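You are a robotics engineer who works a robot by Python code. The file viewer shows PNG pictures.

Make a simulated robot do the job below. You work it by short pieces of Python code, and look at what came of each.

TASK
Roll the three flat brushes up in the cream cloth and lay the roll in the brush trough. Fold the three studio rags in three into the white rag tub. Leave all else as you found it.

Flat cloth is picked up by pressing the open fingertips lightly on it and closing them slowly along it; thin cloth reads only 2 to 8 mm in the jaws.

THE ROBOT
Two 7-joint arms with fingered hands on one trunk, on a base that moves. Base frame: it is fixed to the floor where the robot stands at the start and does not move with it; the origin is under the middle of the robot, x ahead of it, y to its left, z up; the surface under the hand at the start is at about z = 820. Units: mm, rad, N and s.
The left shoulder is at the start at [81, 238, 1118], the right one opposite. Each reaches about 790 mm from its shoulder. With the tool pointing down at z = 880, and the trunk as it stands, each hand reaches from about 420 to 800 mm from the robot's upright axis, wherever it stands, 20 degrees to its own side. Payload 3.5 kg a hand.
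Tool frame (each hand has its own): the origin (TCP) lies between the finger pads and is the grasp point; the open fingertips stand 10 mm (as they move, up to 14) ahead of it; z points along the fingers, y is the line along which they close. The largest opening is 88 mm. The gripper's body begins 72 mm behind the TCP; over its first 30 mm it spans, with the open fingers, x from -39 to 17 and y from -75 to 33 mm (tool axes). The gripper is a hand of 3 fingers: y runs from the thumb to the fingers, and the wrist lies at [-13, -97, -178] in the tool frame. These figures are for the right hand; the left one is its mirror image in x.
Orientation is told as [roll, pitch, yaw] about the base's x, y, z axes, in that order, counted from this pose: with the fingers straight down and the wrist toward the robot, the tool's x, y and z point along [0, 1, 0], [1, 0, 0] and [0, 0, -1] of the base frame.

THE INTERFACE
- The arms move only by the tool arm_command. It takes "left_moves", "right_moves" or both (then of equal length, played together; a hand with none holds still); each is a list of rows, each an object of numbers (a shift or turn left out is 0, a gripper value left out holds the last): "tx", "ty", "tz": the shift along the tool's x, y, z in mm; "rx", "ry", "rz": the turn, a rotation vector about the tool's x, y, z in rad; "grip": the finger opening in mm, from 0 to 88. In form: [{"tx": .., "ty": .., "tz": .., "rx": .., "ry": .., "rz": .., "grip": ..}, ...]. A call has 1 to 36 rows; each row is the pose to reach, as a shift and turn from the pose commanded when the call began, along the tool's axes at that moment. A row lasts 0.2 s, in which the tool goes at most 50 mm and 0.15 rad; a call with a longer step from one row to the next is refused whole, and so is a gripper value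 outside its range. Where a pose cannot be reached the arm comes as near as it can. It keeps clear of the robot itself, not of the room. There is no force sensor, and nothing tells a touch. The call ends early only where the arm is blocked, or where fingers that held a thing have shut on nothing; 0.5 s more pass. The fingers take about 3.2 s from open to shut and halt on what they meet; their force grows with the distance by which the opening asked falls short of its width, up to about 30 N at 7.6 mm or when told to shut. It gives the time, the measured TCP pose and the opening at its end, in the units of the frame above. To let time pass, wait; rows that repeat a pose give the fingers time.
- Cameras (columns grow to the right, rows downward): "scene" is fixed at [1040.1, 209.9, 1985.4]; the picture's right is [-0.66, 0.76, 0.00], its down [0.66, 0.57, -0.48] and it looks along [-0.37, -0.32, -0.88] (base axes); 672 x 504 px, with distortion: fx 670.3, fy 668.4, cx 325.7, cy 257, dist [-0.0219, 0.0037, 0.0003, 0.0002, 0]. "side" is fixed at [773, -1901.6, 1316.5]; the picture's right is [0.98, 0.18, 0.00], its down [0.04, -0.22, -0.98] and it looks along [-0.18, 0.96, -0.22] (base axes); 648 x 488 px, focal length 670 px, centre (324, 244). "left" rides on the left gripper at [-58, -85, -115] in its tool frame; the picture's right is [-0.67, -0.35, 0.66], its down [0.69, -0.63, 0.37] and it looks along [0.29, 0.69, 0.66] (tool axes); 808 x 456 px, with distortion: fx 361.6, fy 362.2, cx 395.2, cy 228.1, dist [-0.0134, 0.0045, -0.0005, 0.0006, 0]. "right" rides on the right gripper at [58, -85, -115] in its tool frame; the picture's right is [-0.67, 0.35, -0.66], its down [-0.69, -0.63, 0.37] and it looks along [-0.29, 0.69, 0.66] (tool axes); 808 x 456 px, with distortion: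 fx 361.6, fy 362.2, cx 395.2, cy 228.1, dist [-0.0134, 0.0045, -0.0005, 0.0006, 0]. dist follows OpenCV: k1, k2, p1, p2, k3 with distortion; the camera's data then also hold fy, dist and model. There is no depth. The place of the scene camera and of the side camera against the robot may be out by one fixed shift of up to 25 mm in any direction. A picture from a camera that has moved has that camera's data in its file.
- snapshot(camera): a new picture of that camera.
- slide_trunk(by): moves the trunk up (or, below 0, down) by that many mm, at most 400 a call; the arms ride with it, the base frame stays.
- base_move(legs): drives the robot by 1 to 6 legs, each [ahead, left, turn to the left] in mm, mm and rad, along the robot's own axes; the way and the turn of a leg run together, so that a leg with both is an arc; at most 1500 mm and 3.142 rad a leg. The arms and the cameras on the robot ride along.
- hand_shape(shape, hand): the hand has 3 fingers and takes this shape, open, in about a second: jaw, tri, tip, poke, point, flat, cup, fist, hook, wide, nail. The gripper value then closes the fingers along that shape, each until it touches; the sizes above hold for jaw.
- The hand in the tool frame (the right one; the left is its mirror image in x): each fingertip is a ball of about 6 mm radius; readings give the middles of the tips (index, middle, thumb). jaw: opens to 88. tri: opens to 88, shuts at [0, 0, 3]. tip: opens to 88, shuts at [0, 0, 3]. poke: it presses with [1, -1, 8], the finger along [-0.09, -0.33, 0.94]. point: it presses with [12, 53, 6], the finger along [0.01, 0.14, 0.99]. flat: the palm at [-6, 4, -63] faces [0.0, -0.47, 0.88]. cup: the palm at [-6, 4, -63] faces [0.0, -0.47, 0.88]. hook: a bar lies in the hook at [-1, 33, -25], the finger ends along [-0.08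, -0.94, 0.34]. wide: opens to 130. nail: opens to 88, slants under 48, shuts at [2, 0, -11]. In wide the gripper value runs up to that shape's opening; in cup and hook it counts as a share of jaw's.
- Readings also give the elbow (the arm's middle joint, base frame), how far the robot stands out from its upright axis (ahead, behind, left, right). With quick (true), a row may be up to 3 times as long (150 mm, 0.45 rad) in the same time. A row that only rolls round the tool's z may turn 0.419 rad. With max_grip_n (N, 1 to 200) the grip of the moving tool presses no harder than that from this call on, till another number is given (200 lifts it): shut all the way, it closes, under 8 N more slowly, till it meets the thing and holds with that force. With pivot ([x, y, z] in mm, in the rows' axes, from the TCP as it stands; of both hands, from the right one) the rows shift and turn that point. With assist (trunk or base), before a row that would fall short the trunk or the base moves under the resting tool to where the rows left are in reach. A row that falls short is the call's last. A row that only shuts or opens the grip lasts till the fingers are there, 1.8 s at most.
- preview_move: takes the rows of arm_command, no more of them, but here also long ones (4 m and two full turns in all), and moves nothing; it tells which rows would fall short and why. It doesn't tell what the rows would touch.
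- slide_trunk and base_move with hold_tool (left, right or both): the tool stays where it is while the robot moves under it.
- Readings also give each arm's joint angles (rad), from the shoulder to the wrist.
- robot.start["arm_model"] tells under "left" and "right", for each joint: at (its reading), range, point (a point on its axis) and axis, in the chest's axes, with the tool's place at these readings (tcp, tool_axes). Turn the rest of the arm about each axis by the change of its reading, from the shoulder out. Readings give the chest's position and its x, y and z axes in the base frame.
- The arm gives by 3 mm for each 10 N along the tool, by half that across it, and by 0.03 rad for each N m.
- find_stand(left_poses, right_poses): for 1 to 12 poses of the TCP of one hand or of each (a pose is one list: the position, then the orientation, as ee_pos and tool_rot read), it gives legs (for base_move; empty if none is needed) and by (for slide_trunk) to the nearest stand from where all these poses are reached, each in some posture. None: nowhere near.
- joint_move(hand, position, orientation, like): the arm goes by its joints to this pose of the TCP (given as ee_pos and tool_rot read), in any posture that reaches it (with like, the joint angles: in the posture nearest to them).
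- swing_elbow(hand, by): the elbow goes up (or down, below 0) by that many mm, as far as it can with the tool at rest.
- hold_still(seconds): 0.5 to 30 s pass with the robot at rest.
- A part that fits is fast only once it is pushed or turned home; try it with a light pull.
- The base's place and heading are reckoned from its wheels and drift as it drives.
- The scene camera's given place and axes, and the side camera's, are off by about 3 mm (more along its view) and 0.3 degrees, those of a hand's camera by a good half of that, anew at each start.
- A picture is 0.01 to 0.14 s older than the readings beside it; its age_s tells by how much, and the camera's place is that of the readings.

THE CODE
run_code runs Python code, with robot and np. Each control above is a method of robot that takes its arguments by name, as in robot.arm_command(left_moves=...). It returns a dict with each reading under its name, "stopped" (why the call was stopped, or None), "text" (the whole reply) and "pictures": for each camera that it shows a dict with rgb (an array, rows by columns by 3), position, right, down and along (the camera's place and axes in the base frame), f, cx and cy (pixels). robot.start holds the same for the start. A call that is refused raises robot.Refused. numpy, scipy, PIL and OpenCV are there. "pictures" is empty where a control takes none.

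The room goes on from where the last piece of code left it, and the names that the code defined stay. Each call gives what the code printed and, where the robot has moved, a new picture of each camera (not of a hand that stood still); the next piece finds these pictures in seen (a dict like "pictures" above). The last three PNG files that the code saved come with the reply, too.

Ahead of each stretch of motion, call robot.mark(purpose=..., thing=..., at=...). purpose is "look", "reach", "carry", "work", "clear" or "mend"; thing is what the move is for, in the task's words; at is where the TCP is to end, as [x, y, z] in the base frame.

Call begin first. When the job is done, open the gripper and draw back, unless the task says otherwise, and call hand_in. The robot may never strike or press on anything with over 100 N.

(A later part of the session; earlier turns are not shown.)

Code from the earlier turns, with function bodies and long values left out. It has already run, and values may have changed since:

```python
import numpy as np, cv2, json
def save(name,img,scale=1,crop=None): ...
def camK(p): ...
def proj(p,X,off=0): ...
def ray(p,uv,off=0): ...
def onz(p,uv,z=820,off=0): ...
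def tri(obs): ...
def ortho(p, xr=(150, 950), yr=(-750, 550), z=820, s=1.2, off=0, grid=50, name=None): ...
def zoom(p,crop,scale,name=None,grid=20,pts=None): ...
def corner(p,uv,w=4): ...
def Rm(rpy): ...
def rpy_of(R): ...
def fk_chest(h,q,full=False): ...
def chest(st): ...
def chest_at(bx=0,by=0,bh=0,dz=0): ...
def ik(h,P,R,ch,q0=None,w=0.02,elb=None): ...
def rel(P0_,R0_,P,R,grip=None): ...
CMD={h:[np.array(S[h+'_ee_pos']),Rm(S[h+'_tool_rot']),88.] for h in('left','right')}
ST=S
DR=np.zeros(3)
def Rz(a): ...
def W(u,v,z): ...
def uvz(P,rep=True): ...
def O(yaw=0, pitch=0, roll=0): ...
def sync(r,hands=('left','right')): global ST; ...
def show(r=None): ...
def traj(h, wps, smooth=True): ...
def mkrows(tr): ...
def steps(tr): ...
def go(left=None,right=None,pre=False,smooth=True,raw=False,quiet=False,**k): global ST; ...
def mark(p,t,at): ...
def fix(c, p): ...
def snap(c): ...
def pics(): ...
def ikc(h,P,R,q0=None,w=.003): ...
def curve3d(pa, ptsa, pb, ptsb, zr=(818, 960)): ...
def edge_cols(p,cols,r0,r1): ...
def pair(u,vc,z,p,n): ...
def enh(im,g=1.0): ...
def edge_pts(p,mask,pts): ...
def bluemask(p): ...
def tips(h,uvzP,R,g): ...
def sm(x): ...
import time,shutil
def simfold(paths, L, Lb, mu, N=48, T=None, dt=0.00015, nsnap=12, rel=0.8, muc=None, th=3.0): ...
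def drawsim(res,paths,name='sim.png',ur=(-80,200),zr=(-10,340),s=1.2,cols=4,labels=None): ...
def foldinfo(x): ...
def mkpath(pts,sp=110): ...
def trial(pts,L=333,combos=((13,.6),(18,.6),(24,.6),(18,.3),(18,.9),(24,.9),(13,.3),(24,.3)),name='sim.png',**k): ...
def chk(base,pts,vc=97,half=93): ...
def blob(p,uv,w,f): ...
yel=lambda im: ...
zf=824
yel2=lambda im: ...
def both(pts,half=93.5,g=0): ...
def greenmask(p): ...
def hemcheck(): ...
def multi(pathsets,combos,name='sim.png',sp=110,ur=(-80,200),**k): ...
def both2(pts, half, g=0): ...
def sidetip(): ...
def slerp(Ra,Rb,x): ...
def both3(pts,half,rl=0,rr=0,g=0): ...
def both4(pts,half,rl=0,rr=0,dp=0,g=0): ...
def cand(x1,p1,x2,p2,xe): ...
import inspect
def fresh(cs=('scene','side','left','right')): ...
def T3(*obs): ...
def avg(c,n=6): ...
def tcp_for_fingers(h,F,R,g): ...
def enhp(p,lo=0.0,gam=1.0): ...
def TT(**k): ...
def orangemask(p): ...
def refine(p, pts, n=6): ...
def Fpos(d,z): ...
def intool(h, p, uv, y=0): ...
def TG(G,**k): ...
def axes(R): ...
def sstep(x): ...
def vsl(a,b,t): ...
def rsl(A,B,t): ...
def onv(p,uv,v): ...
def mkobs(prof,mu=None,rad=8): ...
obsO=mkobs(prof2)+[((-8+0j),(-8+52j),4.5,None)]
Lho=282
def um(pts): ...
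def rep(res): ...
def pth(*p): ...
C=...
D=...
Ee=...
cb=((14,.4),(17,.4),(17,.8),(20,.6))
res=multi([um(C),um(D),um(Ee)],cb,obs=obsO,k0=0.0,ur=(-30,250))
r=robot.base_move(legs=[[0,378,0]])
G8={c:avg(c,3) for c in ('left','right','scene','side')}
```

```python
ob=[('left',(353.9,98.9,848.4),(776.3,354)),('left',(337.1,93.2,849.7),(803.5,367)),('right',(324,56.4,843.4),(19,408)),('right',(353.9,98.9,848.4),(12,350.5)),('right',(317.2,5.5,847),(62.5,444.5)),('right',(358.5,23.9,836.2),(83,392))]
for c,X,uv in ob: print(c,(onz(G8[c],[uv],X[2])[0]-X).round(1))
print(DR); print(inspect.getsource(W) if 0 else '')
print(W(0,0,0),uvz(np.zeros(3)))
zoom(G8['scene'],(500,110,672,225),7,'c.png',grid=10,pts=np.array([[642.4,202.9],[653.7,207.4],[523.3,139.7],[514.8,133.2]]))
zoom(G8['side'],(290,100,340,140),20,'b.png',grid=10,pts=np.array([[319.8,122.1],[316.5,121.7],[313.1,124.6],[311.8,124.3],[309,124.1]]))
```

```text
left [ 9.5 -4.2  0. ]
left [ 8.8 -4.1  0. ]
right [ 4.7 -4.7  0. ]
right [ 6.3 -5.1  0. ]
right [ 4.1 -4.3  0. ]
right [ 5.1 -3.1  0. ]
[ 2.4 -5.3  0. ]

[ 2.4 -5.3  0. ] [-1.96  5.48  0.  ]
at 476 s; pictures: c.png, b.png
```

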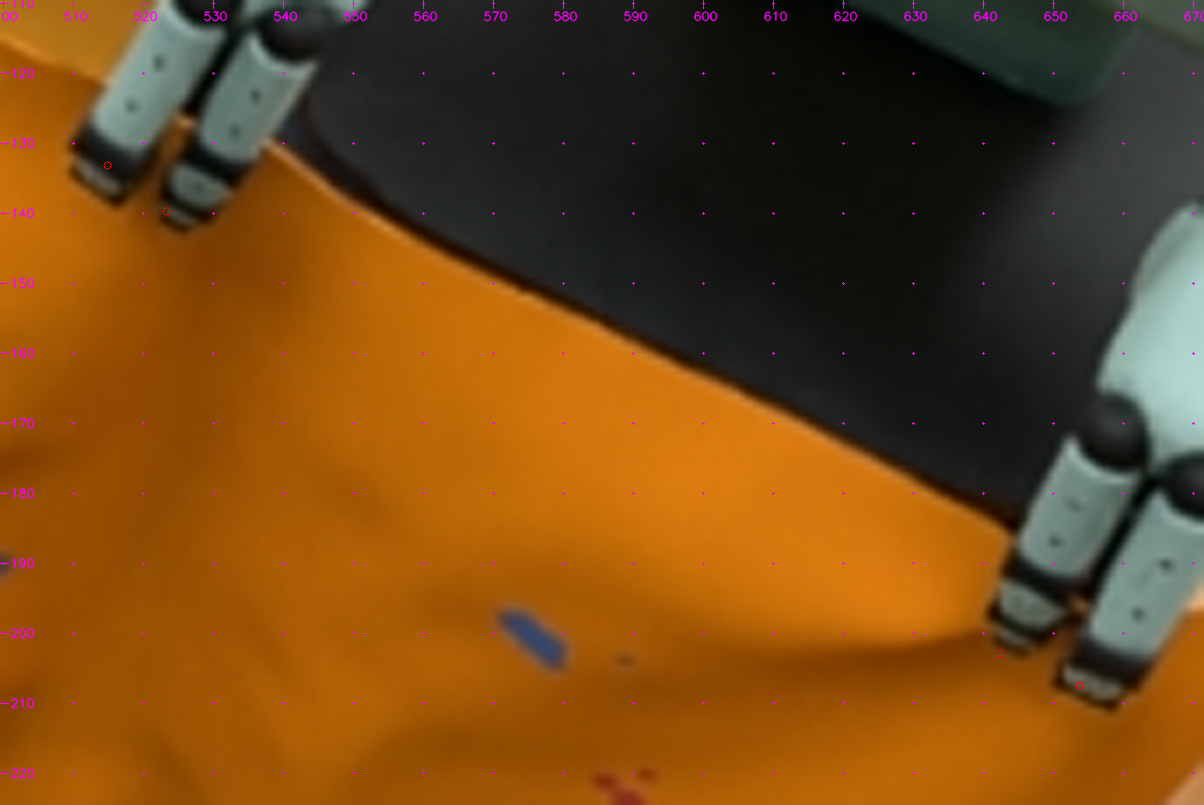

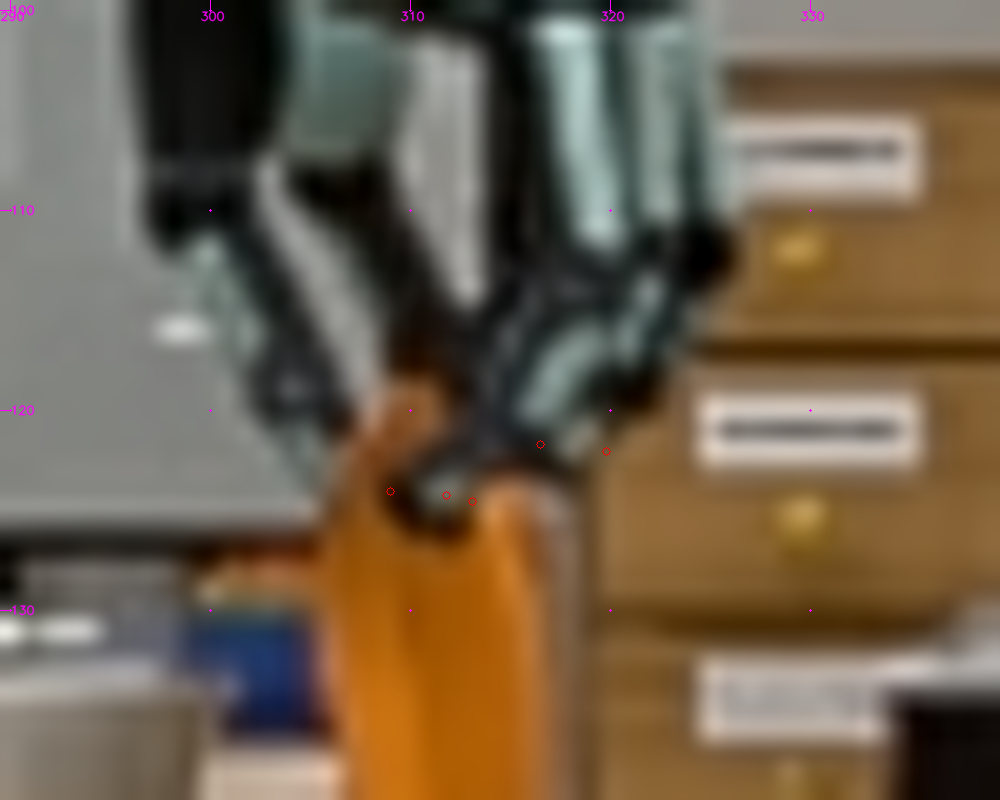

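```python
DR+= (W(6.5,-4.3,0)-W(0,0,0)); print(DR)
G8={c:avg(c,3) for c in ('left','right','scene','side')}
for c,X,uv in ob: print(c,(onz(G8[c],[uv],X[2])[0]-X).round(1))
show()
hs=[(463,222),(475,221.7),(486,224),(497,229),(508,228.5),(516,231),(520,240),(523,250),(530,259.5),(545,268),(560,273.5),(566,280),(572,286),(585,287.5),(597,289.5),(604,287.5),(611,288)]
hl=[(622,403),(628,389),(636,376),(641,364),(655,360),(672,360),(685,354),(700,335),(720,319),(738,305),(760,299.5),(807,299)]
hr=[(0,275),(20,282),(40,296),(60,309),(68,330),(69,362),(78,381),(95,384.5),(120,384.5),(135,390),(150,396),(185,399),(200,396),(207,390)]
o=curve3d(G8['left'],np.array(hl,float),G8['scene'],np.array(hs[7:],float),zr=(935,990));print(o.round(1))
o=curve3d(G8['right'],np.array(hr,float),G8['scene'],np.array(hs[:11],float),zr=(935,990));print(o.round(1))
print(onz(G8['scene'],hs,961).round().tolist())
print('BL',TG(G8,s=(604,287.5),l=(622,403)),TG(G8,s=(611,288),l=(578,382)))
for nm,s_,l_ in [('green',(550.5,243.8),(694.5,294)),('yel',(565.5,261.7),(687,339)),('yel2',(531.5,237),(780,279)),('red',(591.5,230.5),(609,311.5))]:print(nm,TG(G8,s=s_,l=l_))
```

```text
[ 9.23 -9.05  0.  ]
left [3.1 0.1 0. ]
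left [2.3 0.2 0. ]
right [-1.8 -0.4  0. ]
right [-0.2 -0.8  0. ]
right [-2.4 -0.   0. ]
right [-1.4  1.2  0. ]
t 470.7 stopped None
left uvz [ 378.93  196.36 1242.3 ] rpy [ 3.78 -4.01  0.23] w 2.8 err [0. 0. 0.] elb [ 133.  438. 1335.] q [2.299, 1.011, -1.41, 1.592, 2.122, -1.857, 1.662]
right uvz [ 378.28    4.17 1243.3 ] rpy [-4.13 -4.01  0.23] w 3.0 err [0. 0. 0.] elb [ 171. -232. 1279.] q [2.033, 0.841, -0.967, 1.536, 2.082, -2.255, 1.829]
[[366.4 215.4 965.5   0.1]
 [372.7 203.9 964.5   0.1]
 [377.6 191.6 963.    0.1]
 [383.  181.6 962.5   0.1]
 [380.8 171.1 957.5   0. ]
 [374.8 161.3 953.5   0.1]
 [372.6 150.1 956.5   0.1]
 [377.2 131.  958.5   0. ]
 [378.7 111.6 958.    0.1]
 [379.5  95.  958.5   0.1]
 [374.3  82.2 959.    0. ]
 [360.6  61.8 949.    6.4]]
[[373.2 139.3 955.    0. ]
 [376.6 127.2 956.    0.1]
 [376.8 110.6 954.5   0.1]
 [377.2  93.8 955.    0.1]
 [368.7  77.6 954.    0. ]
 [351.5  58.8 955.    0.1]
 [343.6  44.1 961.    0.1]
 [347.2  33.2 962.    0.1]
 [356.4  18.6 960.    0.1]
 [359.2   6.2 958.5   0.1]
 [361.3  -6.6 959.5   0.1]
 [374.2 -33.2 958.    0.1]
 [382.6 -42.5 959.5   0. ]
 [387.6 -42.1 968.    0.6]]
[[384.0, -42.0, 961.0], [370.0, -25.0, 961.0], [363.0, -6.0, 961.0], [360.0, 15.0, 961.0], [347.0, 31.0, 961.0], [344.0, 45.0, 961.0], [356.0, 60.0, 961.0], [371.0, 74.0, 961.0], [381.0, 93.0, 961.0], [381.0, 122.0, 961.0], [375.0, 149.0, 961.0], [380.0, 163.0, 961.0], [385.0, 176.0, 961.0], [374.0, 196.0, 961.0], [366.0, 214.0, 961.0], [355.0, 223.0, 961.0], [349.0, 233.0, 961.0]]
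BL (array([364.3, 217.6, 973.5]), array([4., 4.])) (array([ 384.8,  225.3, 1013.4]), array([2.7, 2.7]))
green (array([ 381.2,  111.3, 1033.7]), array([1.7, 1.7]))
yel (array([371.2, 142.3, 995. ]), array([3.1, 3.1]))
yel2 (array([ 367.5,   73.1, 1004.7]), array([3.1, 3.1]))
red (array([ 376.5,  153.3, 1112.3]), array([1.1, 1.1]))
at 479 s; pictures: none, as the robot has not moved
```

```python
Lho=285;ho=97.7;vo=97
def zo(z): return zf+Lho+z
kw=both4([(440,vo,zo(68),-3,0,0,7),(457,vo,zo(29),-2,0,0,5),(443,vo,zo(12),0,0,0,3),(392,vo,zo(6),0,0,0,4),(340,vo,zo(-3),0,0,0,5)],ho,5,-4,0)
t=go(pre=True,**kw);print(t)
if 'short' not in t:
    mark('work','orange rag (lay the first third in the tub)',W(340,vo,zo(-3)))
    go(**kw)
    G9=fresh()
    zoom(G9['scene'],(400,150,672,390),4.6,'c.png',grid=20)
    zoom(G9['side'],(250,140,370,280),8,'b.png',grid=20)
```

```text
{'left': (24, 15.3, 0.012), 'right': (24, 15.6, 0.012)}
every row is in reach
every row is in reach
left fingertips at the last pose, as now bent (base frame): [[339.0, 207.0, 1103.0], [337.0, 221.0, 1105.0], [328.0, 210.0, 1105.0]]
right fingertips at the last pose, as now bent (base frame): [[355.0, 22.0, 1102.0], [355.0, 7.0, 1104.0], [345.0, 16.0, 1105.0]]
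t 484.8 stopped None
left uvz [ 340.35  193.31 1105.8 ] rpy [ 4.98 -0.11  0.17] w 2.8 err [ 0.47 -1.35 -0.2 ] elb [ 147.  463. 1295.] q [2.131, 1.068, -1.487, 1.981, 1.937, -1.728, 1.913]
right uvz [ 340.04   -2.12 1105.1 ] rpy [-3.78 -0.17  0.17] w 3.0 err [ 0.16 -1.41 -0.9 ] elb [ 177. -275. 1217.] q [1.789, 0.934, -1.038, 1.948, 1.958, -2.121, 2.032]
at 486 s; pictures: scene, right, left, side, c.png, b.png
```

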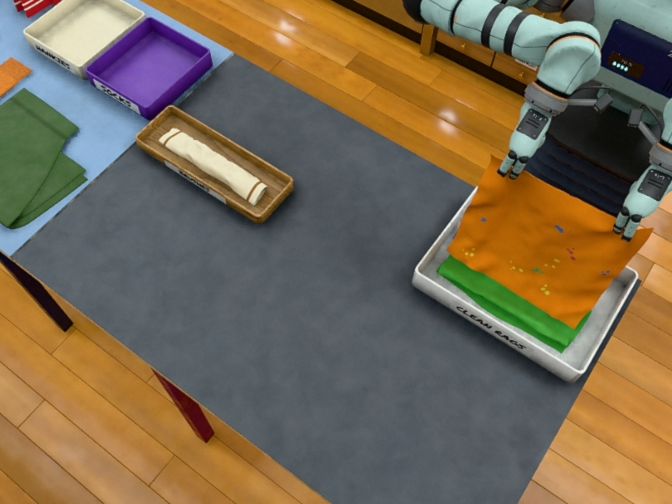

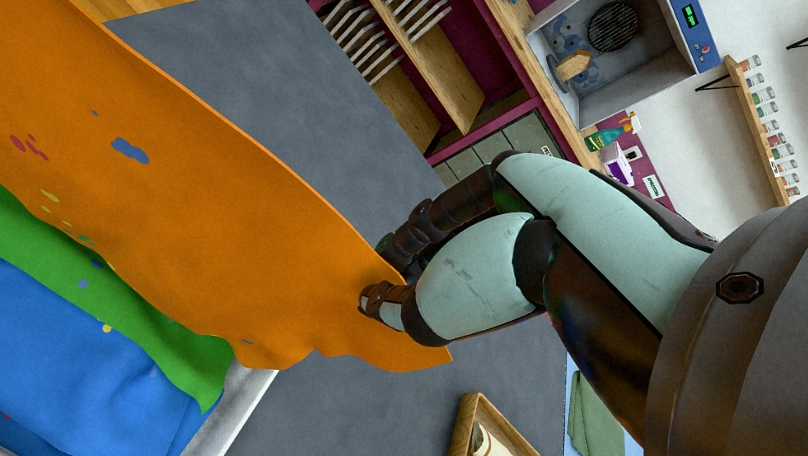

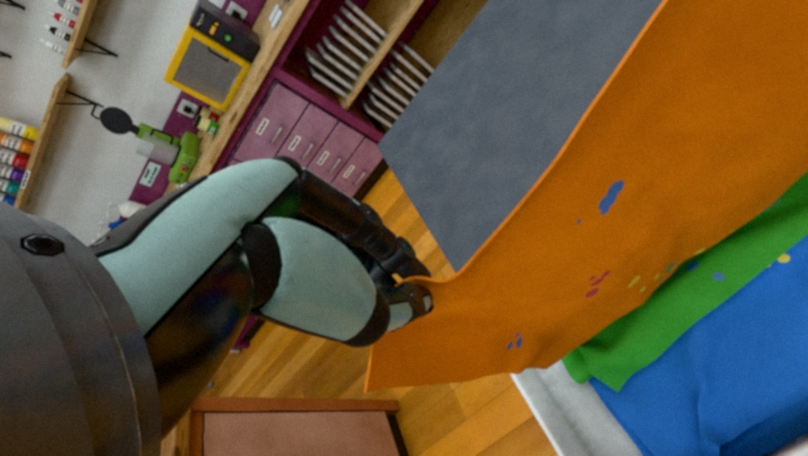

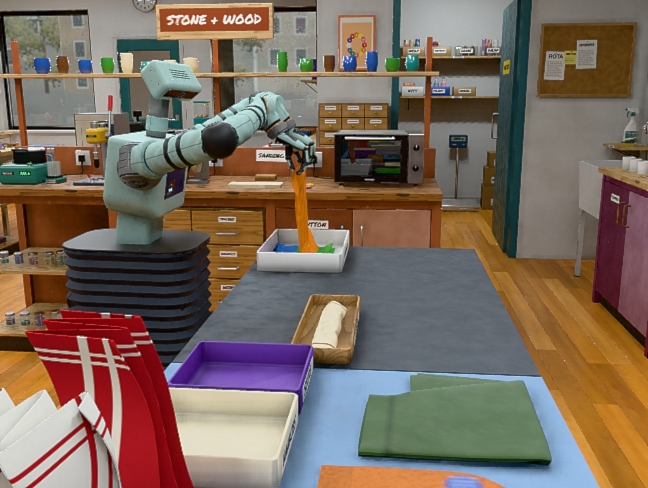

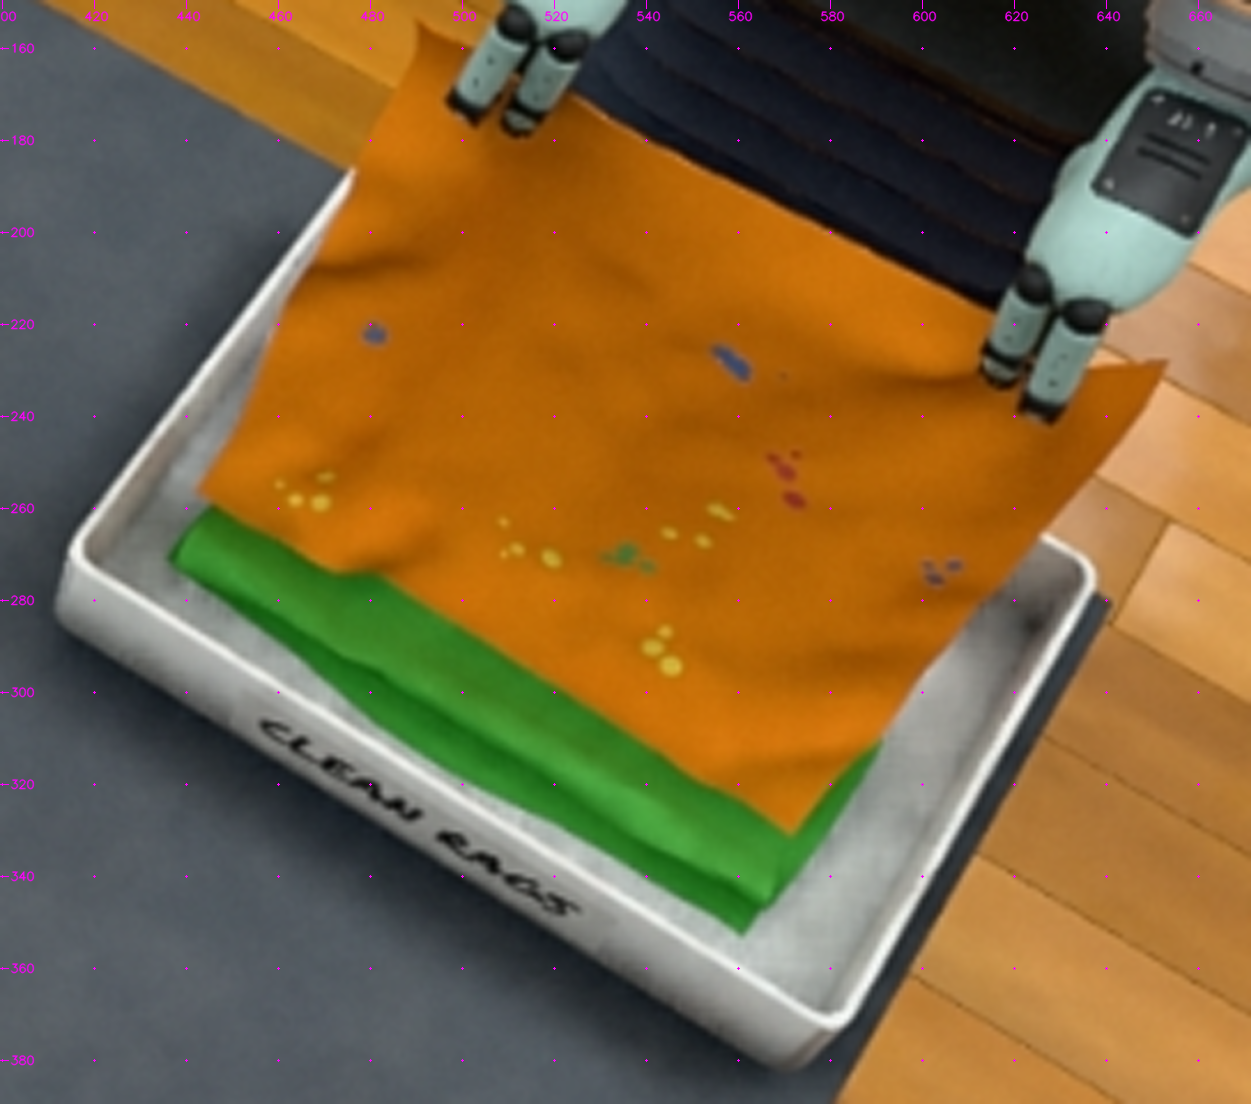

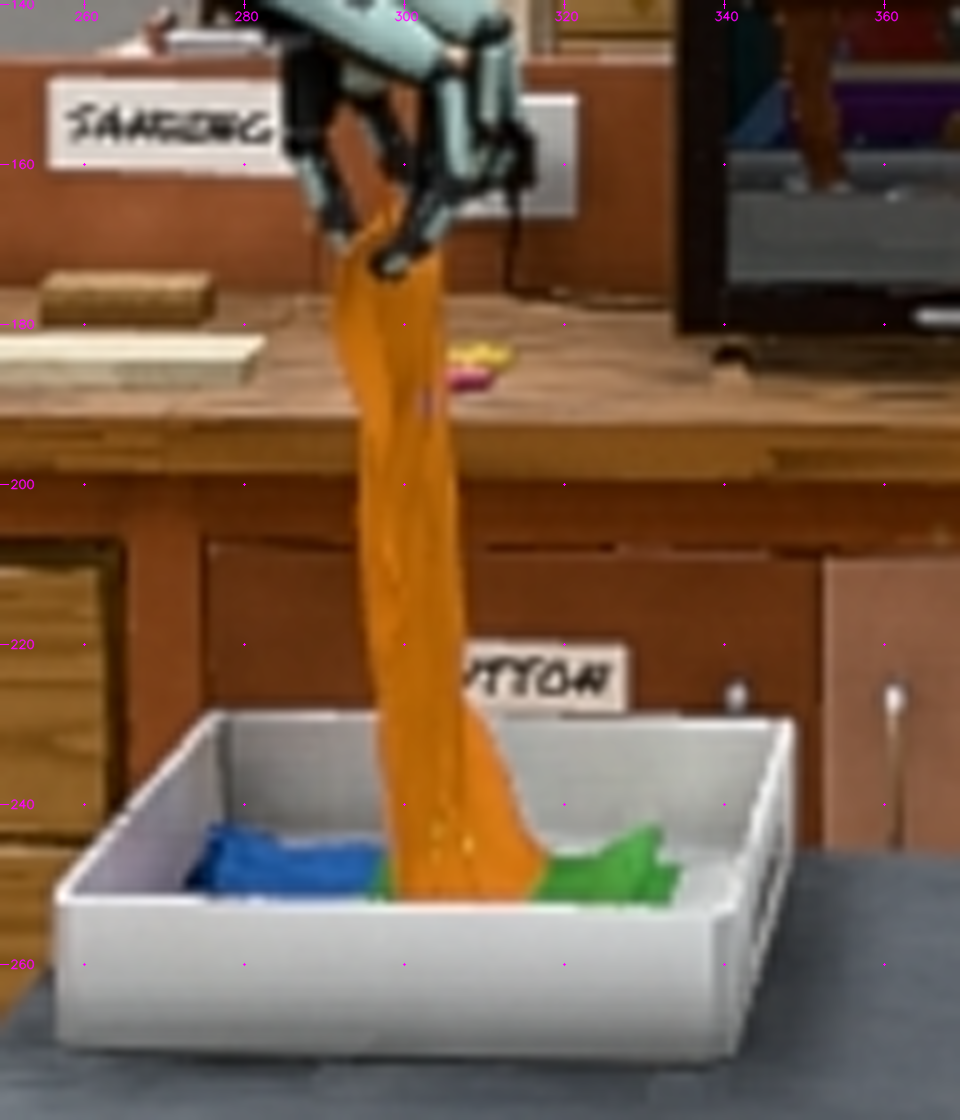

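```python
hs=[(442.5,257),(458,265),(473,274),(482,274),(505,288),(530,304),(550,318),(571.5,331.5)]
print(onz(G9['scene'],hs,833).round().tolist())
ortho(G9['scene'],(200,540),(-120,320),833,3,grid=20,name='c.png')
print(onv(G9['side'],[(318,247),(315,243),(311,231),(308,226)],222).round())
```

```text
[[396.0, -55.0, 833.0], [394.0, -21.0, 833.0], [394.0, 13.0, 833.0], [383.0, 27.0, 833.0], [384.0, 78.0, 833.0], [385.0, 134.0, 833.0], [389.0, 178.0, 833.0], [390.0, 223.0, 833.0]]
[[381. 222. 828.]
 [371. 222. 842.]
 [358. 222. 882.]
 [348. 222. 899.]]
at 486 s; pictures: c.png
```

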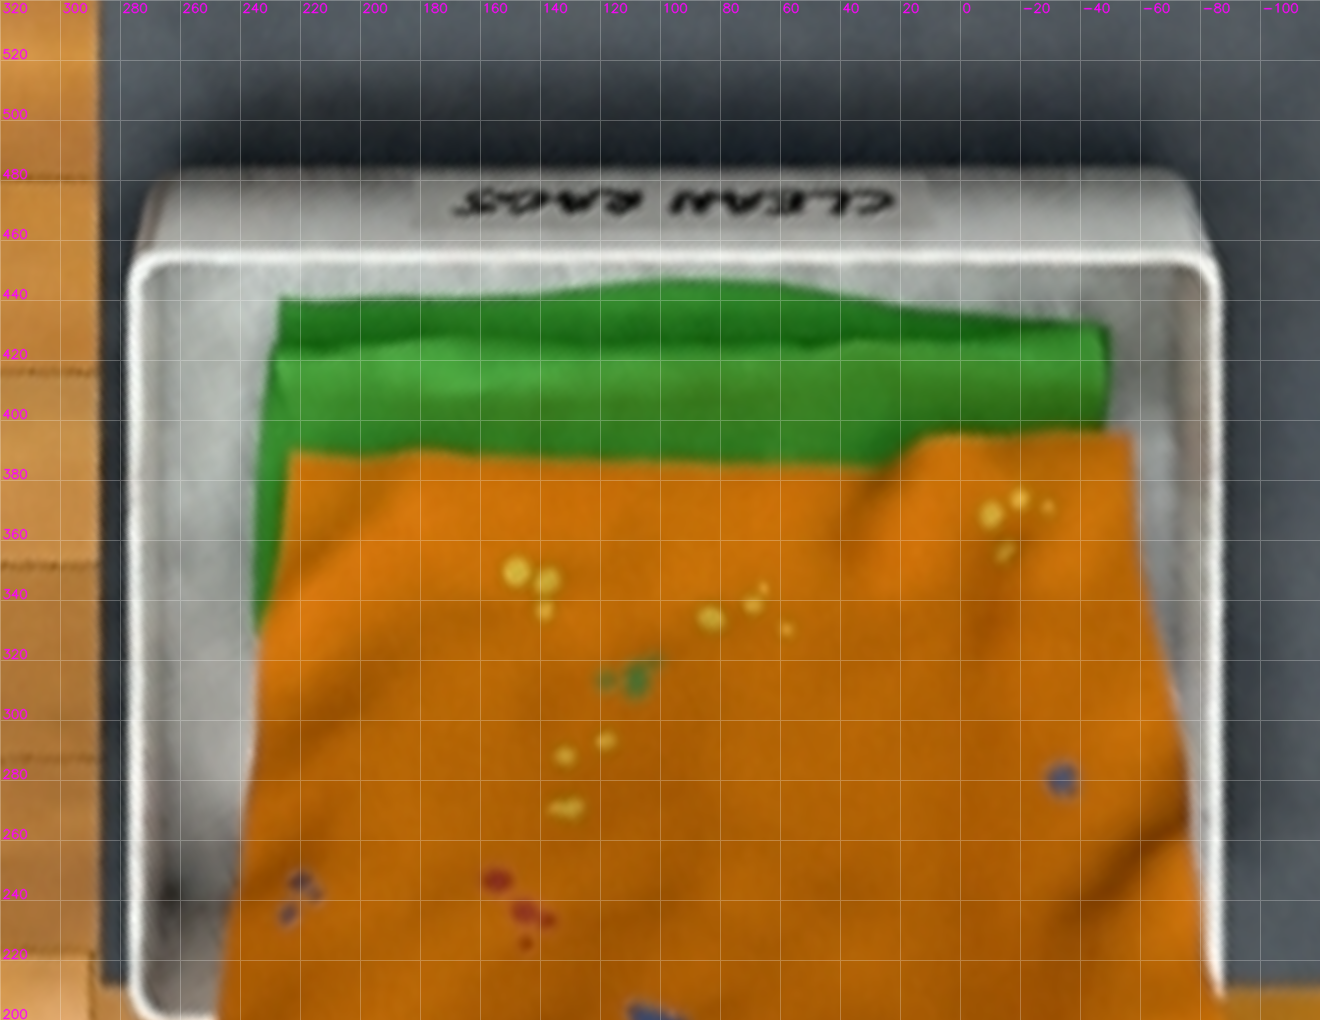

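```python
kw=both4([(303,95,zo(-20),0,0,0,3),(295,93,zo(-48),0,0,0,3),(343,91,zo(-88),0,0,0,4),(428,89,zo(-150),0,0,0,7)],ho,5,-4,0)
t=go(pre=True,**kw);print(t)
if 'short' not in t:
    mark('work','orange rag (fold the second third over the first)',W(428,89,zo(-150)))
    go(**kw)
    H0=fresh()
    ortho(H0['scene'],(200,540),(-120,320),850,3,grid=20,name='c.png')
    zoom(H0['side'],(250,190,370,280),10,'b.png',grid=10)
```

```text
{'left': (17, 18.7, 0.0), 'right': (17, 18.7, 0.0)}
every row is in reach
every row is in reach
left fingertips at the last pose, as now bent (base frame): [[427.0, 207.0, 956.0], [426.0, 220.0, 958.0], [417.0, 210.0, 958.0]]
right fingertips at the last pose, as now bent (base frame): [[444.0, 22.0, 955.0], [443.0, 7.0, 957.0], [433.0, 15.0, 958.0]]
t 492.5 stopped None
left uvz [428.47 184.97 959.2 ] rpy [4.98 0.   0.11] w 2.8 err [ 0.61 -1.69  0.2 ] elb [ 199.  433. 1200.] q [1.796, 0.86, -1.55, 1.709, 1.497, -1.471, 1.792]
right uvz [428.16 -10.36 958.9 ] rpy [-3.9   0.11  0.11] w 3.0 err [ 0.3  -1.65 -0.1 ] elb [ 191. -261. 1103.] q [1.431, 0.761, -1.035, 1.691, 1.408, -1.817, 1.695]
at 493 s; pictures: scene, right, left, side, c.png, b.png
```

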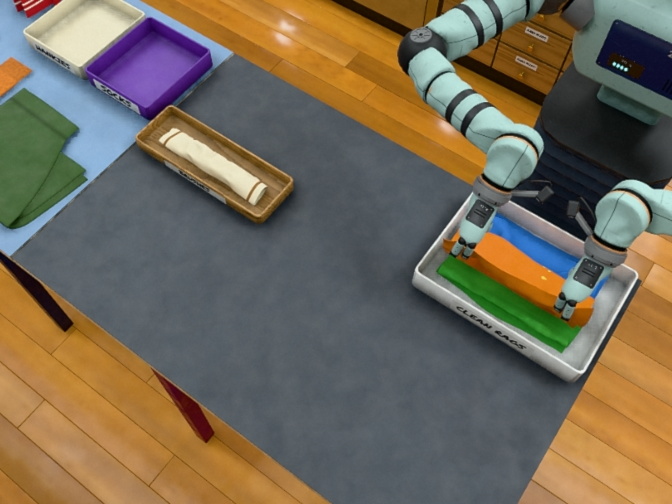

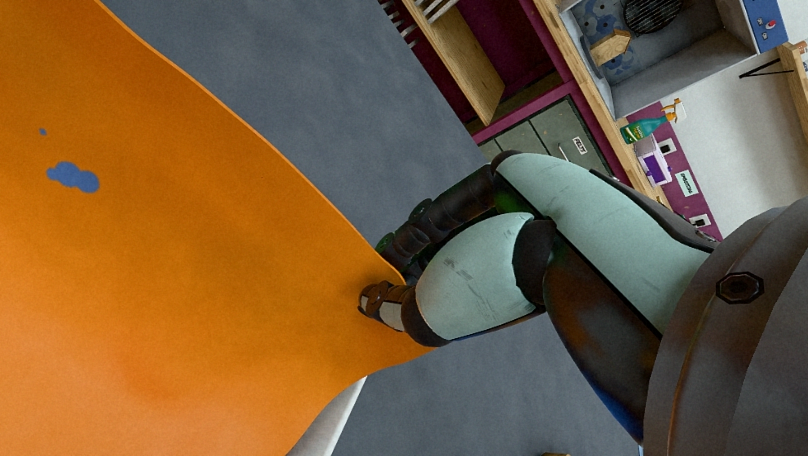

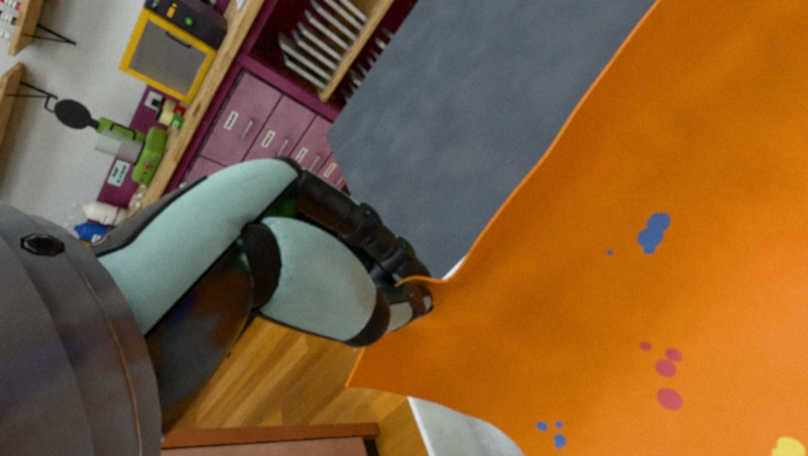

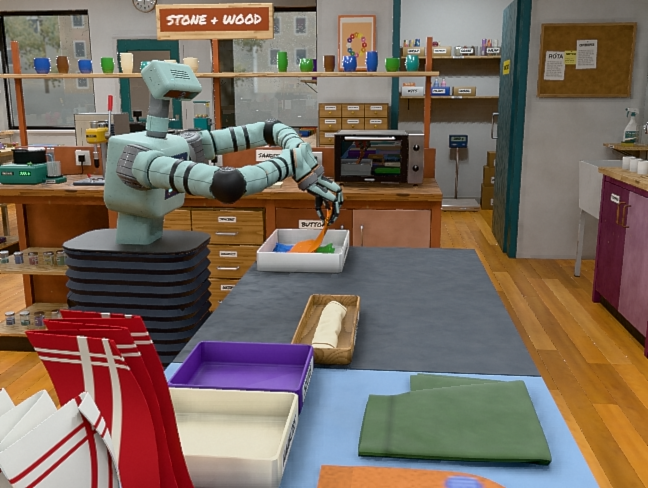

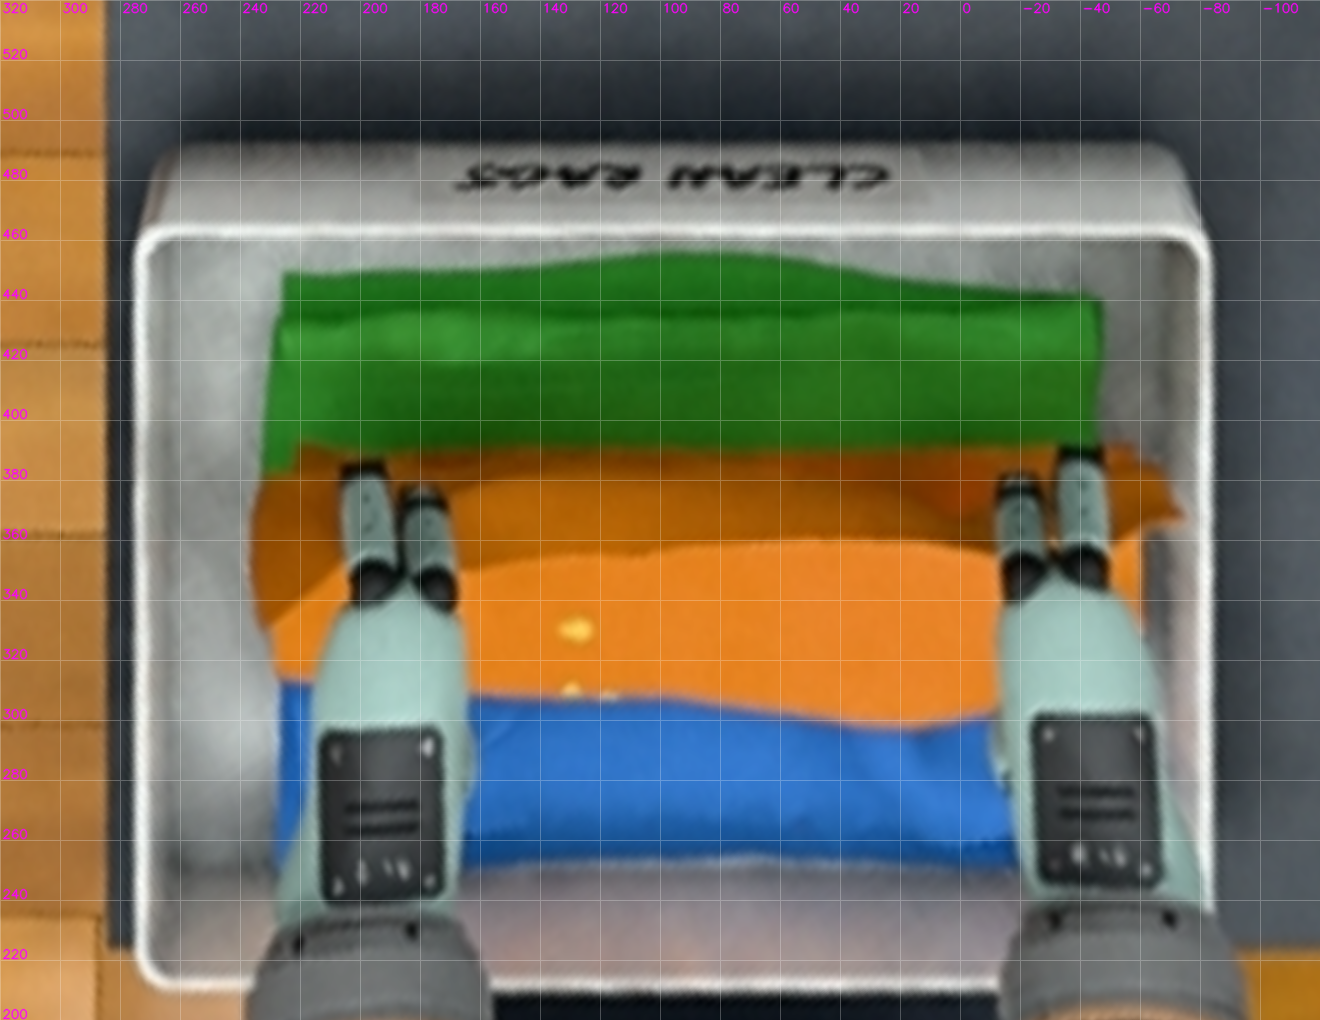

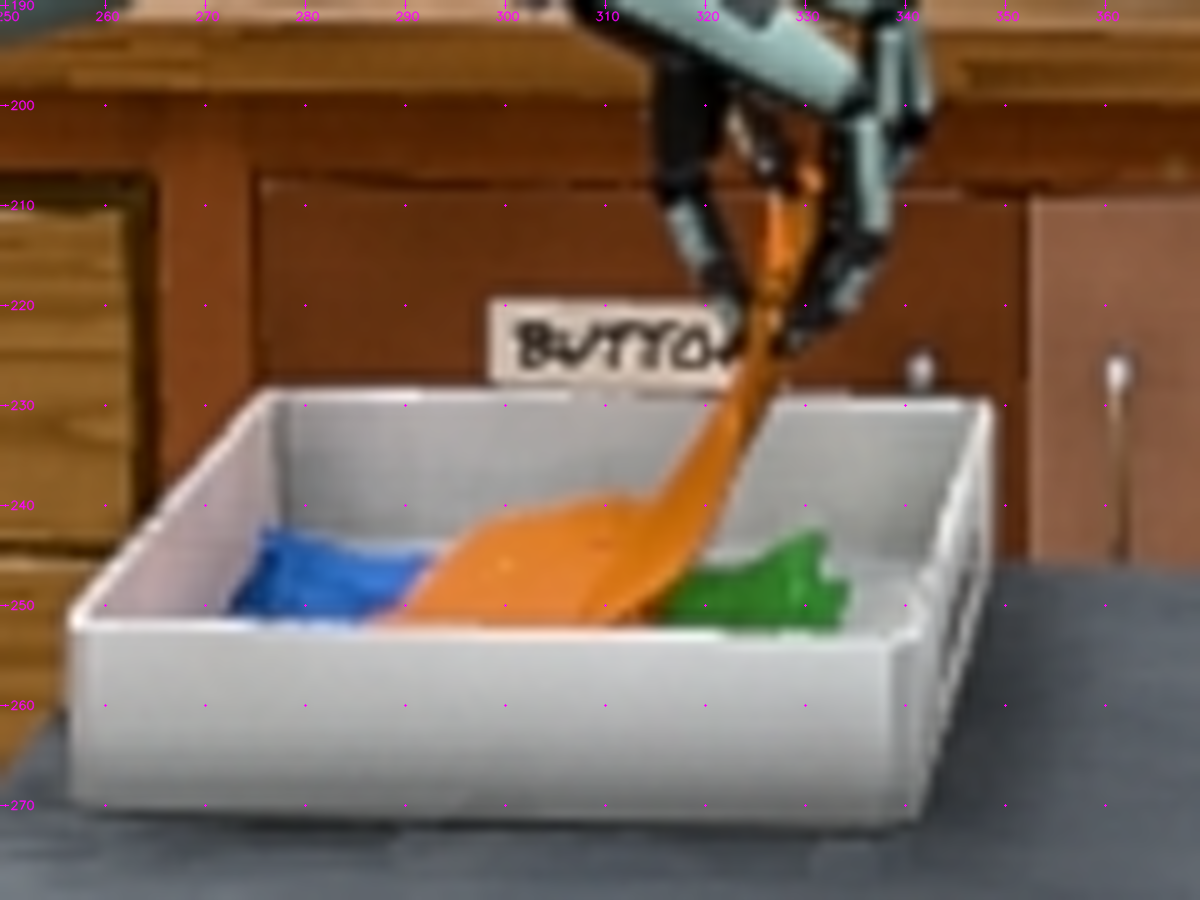

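```python
kw=both4([(410,88,zf+104,0,0,0,3),(368,87,zf+76,-10,0,0,4),(322,87,zf+52,-20,0,0,5)],ho,5,-4,0)
t=go(pre=True,**kw);print(t)
for h,w in (('left',kw['left'][-1]),('right',kw['right'][-1])):
    s=1 if h=='right' else -1
    print(h,'cam',uvz(w[0]+w[1]@np.array([58*s,-85,-115])).round(),'wrist',uvz(w[0]+w[1]@np.array([-13*s,-97,-178])).round(),'body',uvz(w[0]+w[1]@np.array([0,-75,-72])).round())
if 'short' not in t:
    mark('work','orange rag (fold the last third over)',W(322,87,zf+52))
    go(**kw)
    H1=fresh()
    ortho(H1['scene'],(200,540),(-120,320),850,3,grid=20,name='c.png')
    zoom(H1['side'],(250,190,370,280),10,'b.png',grid=10)
```

```text
{'left': (12, 13.3, 0.044), 'right': (12, 13.3, 0.044)}
every row is in reach
every row is in reach
left fingertips at the last pose, as now bent (base frame): [[323.0, 196.0, 875.0], [321.0, 210.0, 877.0], [312.0, 199.0, 874.0]]
right fingertips at the last pose, as now bent (base frame): [[339.0, 11.0, 875.0], [338.0, -4.0, 876.0], [328.0, 4.0, 873.0]]
left cam [205. 117. 950.] wrist [ 170.  182. 1011.] body [227. 178. 918.]
right cam [204.  55. 951.] wrist [ 170.  -11. 1011.] body [227.  -6. 918.]
t 496.0 stopped None
left uvz [322.61 183.74 876.1 ] rpy [  5.33 -19.88  -0.17] w 2.8 err [ 0.69 -0.91  0.1 ] elb [ 202.  439. 1134.] q [1.59, 0.812, -1.742, 2.218, 0.983, -1.957, 2.618]
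right uvz [321.41 -12.73 875.3 ] rpy [ -4.07 -19.88   0.11] w 3.0 err [-0.42 -2.07 -0.7 ] elb [ 144. -299. 1016.] q [1.091, 0.801, -1.223, 2.225, 0.796, -2.032, 2.185]
at 496 s; pictures: scene, right, left, side, c.png, b.png
```

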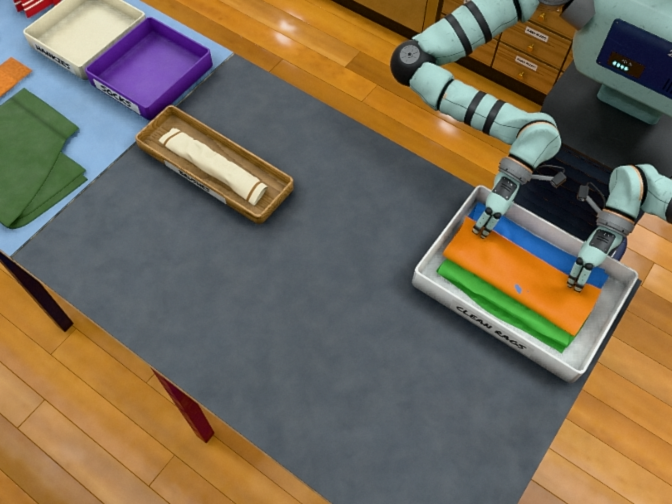

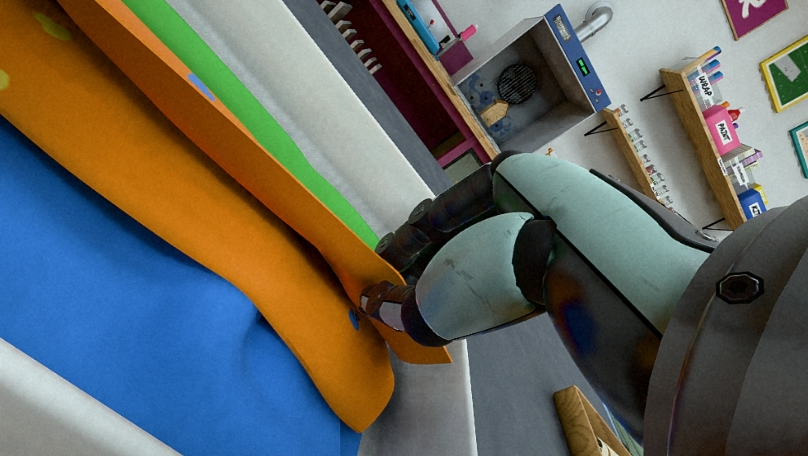

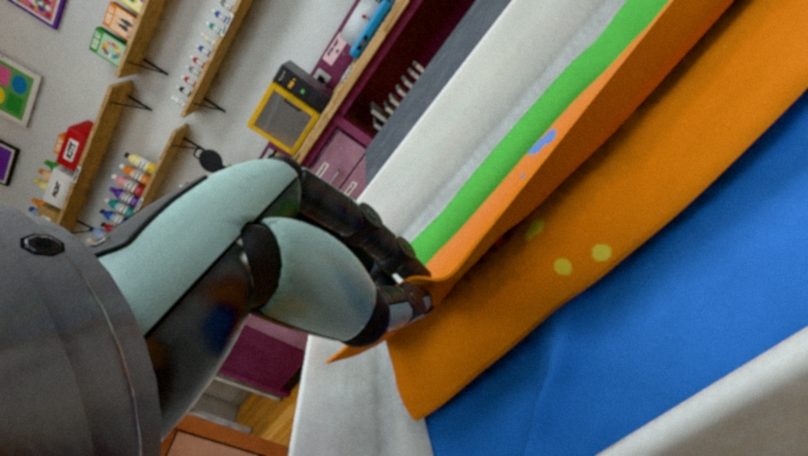

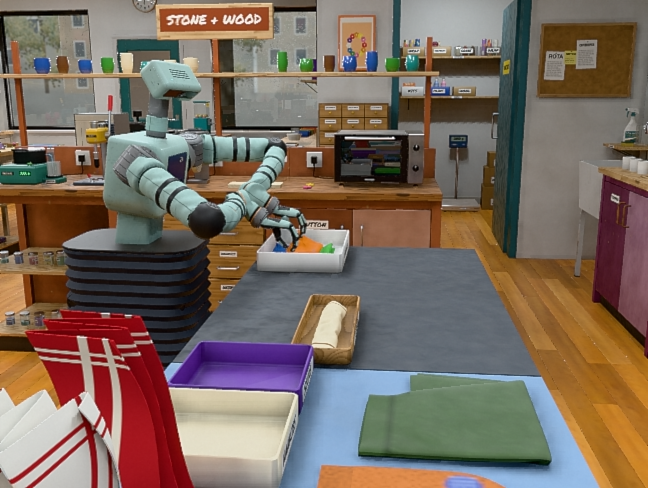

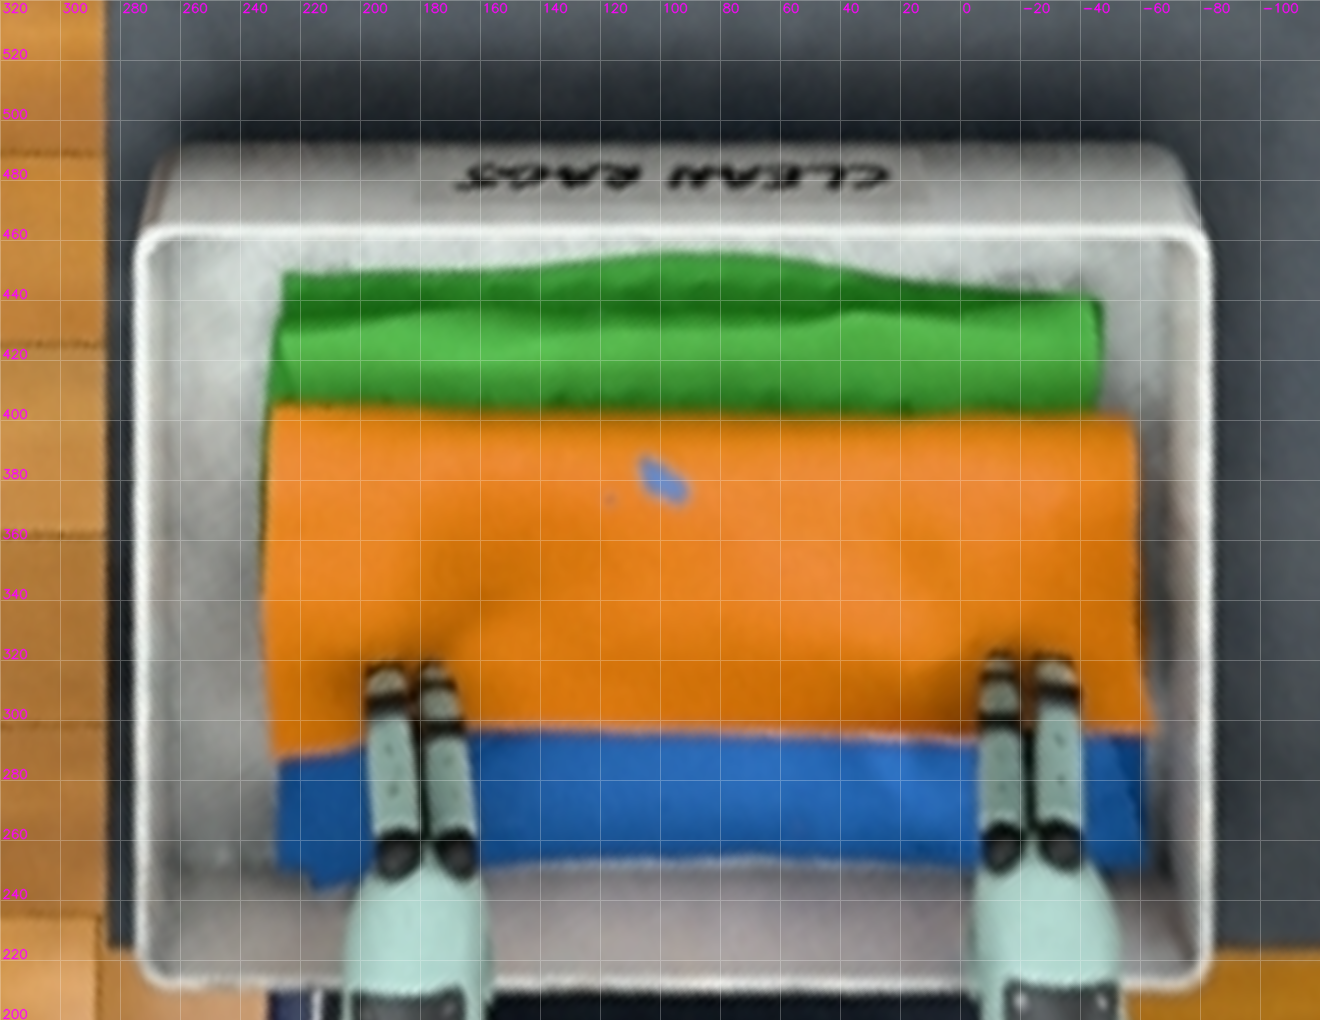

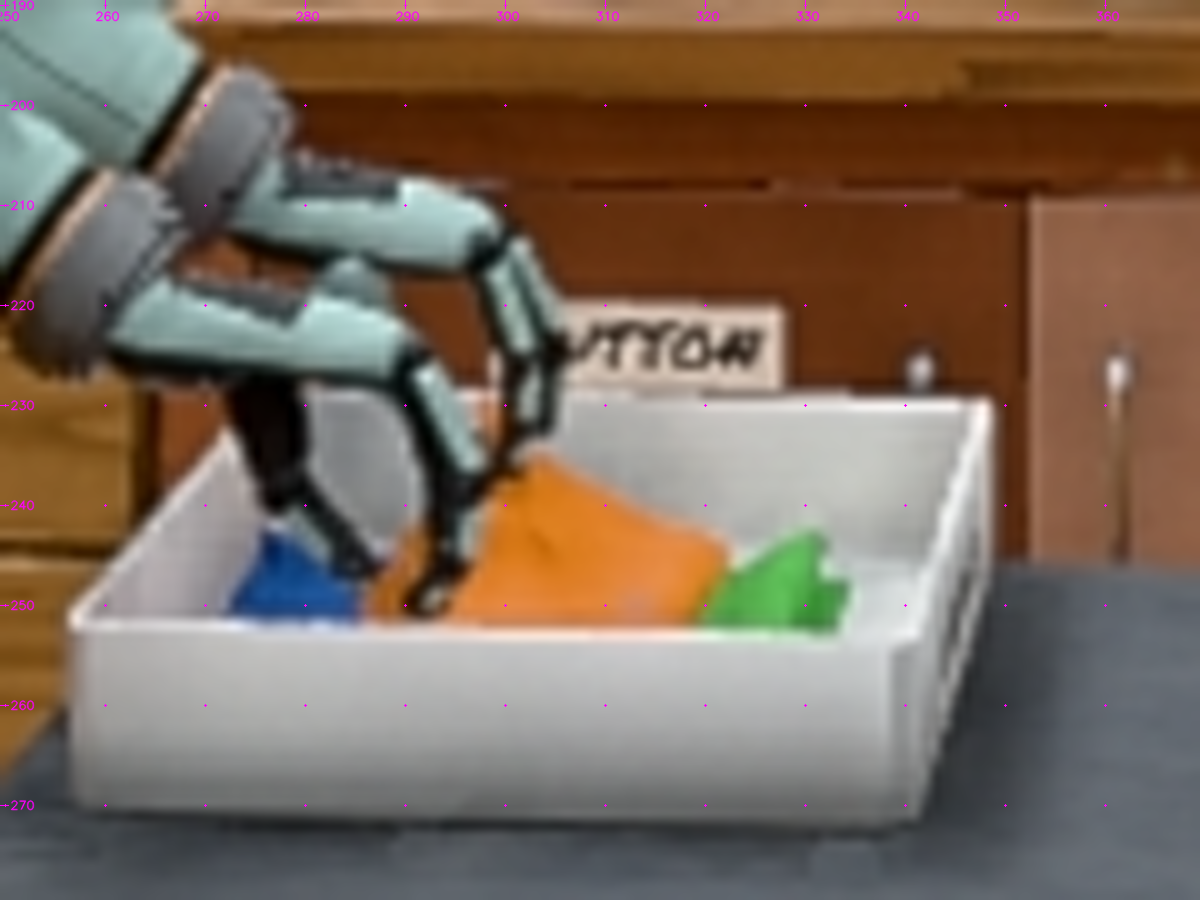

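```python
vL,vR=87+ho,87-ho
Lw=[(W(315,vL,872),O(0,-23,5),0,2),(W(314,vL,872.5),O(0,-23,5),14,3),(W(310,vL,876),O(0,-23,5),24,2),(W(290,vL+6,930),O(0,-16,4),30,4),(W(295,vL+50,1020),O(0,-4,0),50,5)]
Rw=[(W(315,vR,872),O(0,-23,-4),0,2),(W(314,vR,872.5),O(0,-23,-4),14,3),(W(310,vR,876),O(0,-23,-4),24,2),(W(290,vR-6,930),O(0,-16,-3),30,4),(W(295,vR-50,1020),O(0,-4,0),50,5)]
t=go(left=Lw,right=Rw,pre=True);print(t)
if 'short' not in t:
    mark('clear','orange rag (let go and draw back)',W(295,87,1020))
    go(left=Lw,right=Rw)
    time.sleep(1.5)
    H2=fresh()
    ortho(H2['scene'],(200,540),(-120,320),848,3,grid=20,name='c.png')
    zoom(H2['side'],(250,190,370,280),10,'b.png',grid=10)
```

```text
{'left': (16, 23.7, 0.044), 'right': (16, 23.7, 0.043)}
every row is in reach
every row is in reach
left fingertips at the last pose, as now bent (base frame): [[291.0, 243.0, 1017.0], [289.0, 257.0, 1018.0], [280.0, 246.0, 1019.0]]
right fingertips at the last pose, as now bent (base frame): [[316.0, -41.0, 1017.0], [315.0, -56.0, 1018.0], [305.0, -48.0, 1018.0]]
t 500.7 stopped None
left uvz [ 295.12  233.76 1020.2 ] rpy [ 0.   -4.01  0.17] w 47.8 err [ 0.19 -0.93  0.2 ] elb [ 129.  525. 1236.] q [1.843, 1.26, -1.428, 2.363, 1.588, -1.655, 2.122]
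right uvz [ 295.28  -62.05 1019.4 ] rpy [-0.17 -4.18 -0.  ] w 48.1 err [ 0.39 -1.32 -0.6 ] elb [ 137. -346. 1114.] q [1.286, 1.068, -0.768, 2.337, 1.707, -2.152, 2.094]
at 501 s; pictures: scene, right, left, side, c.png, b.png
```

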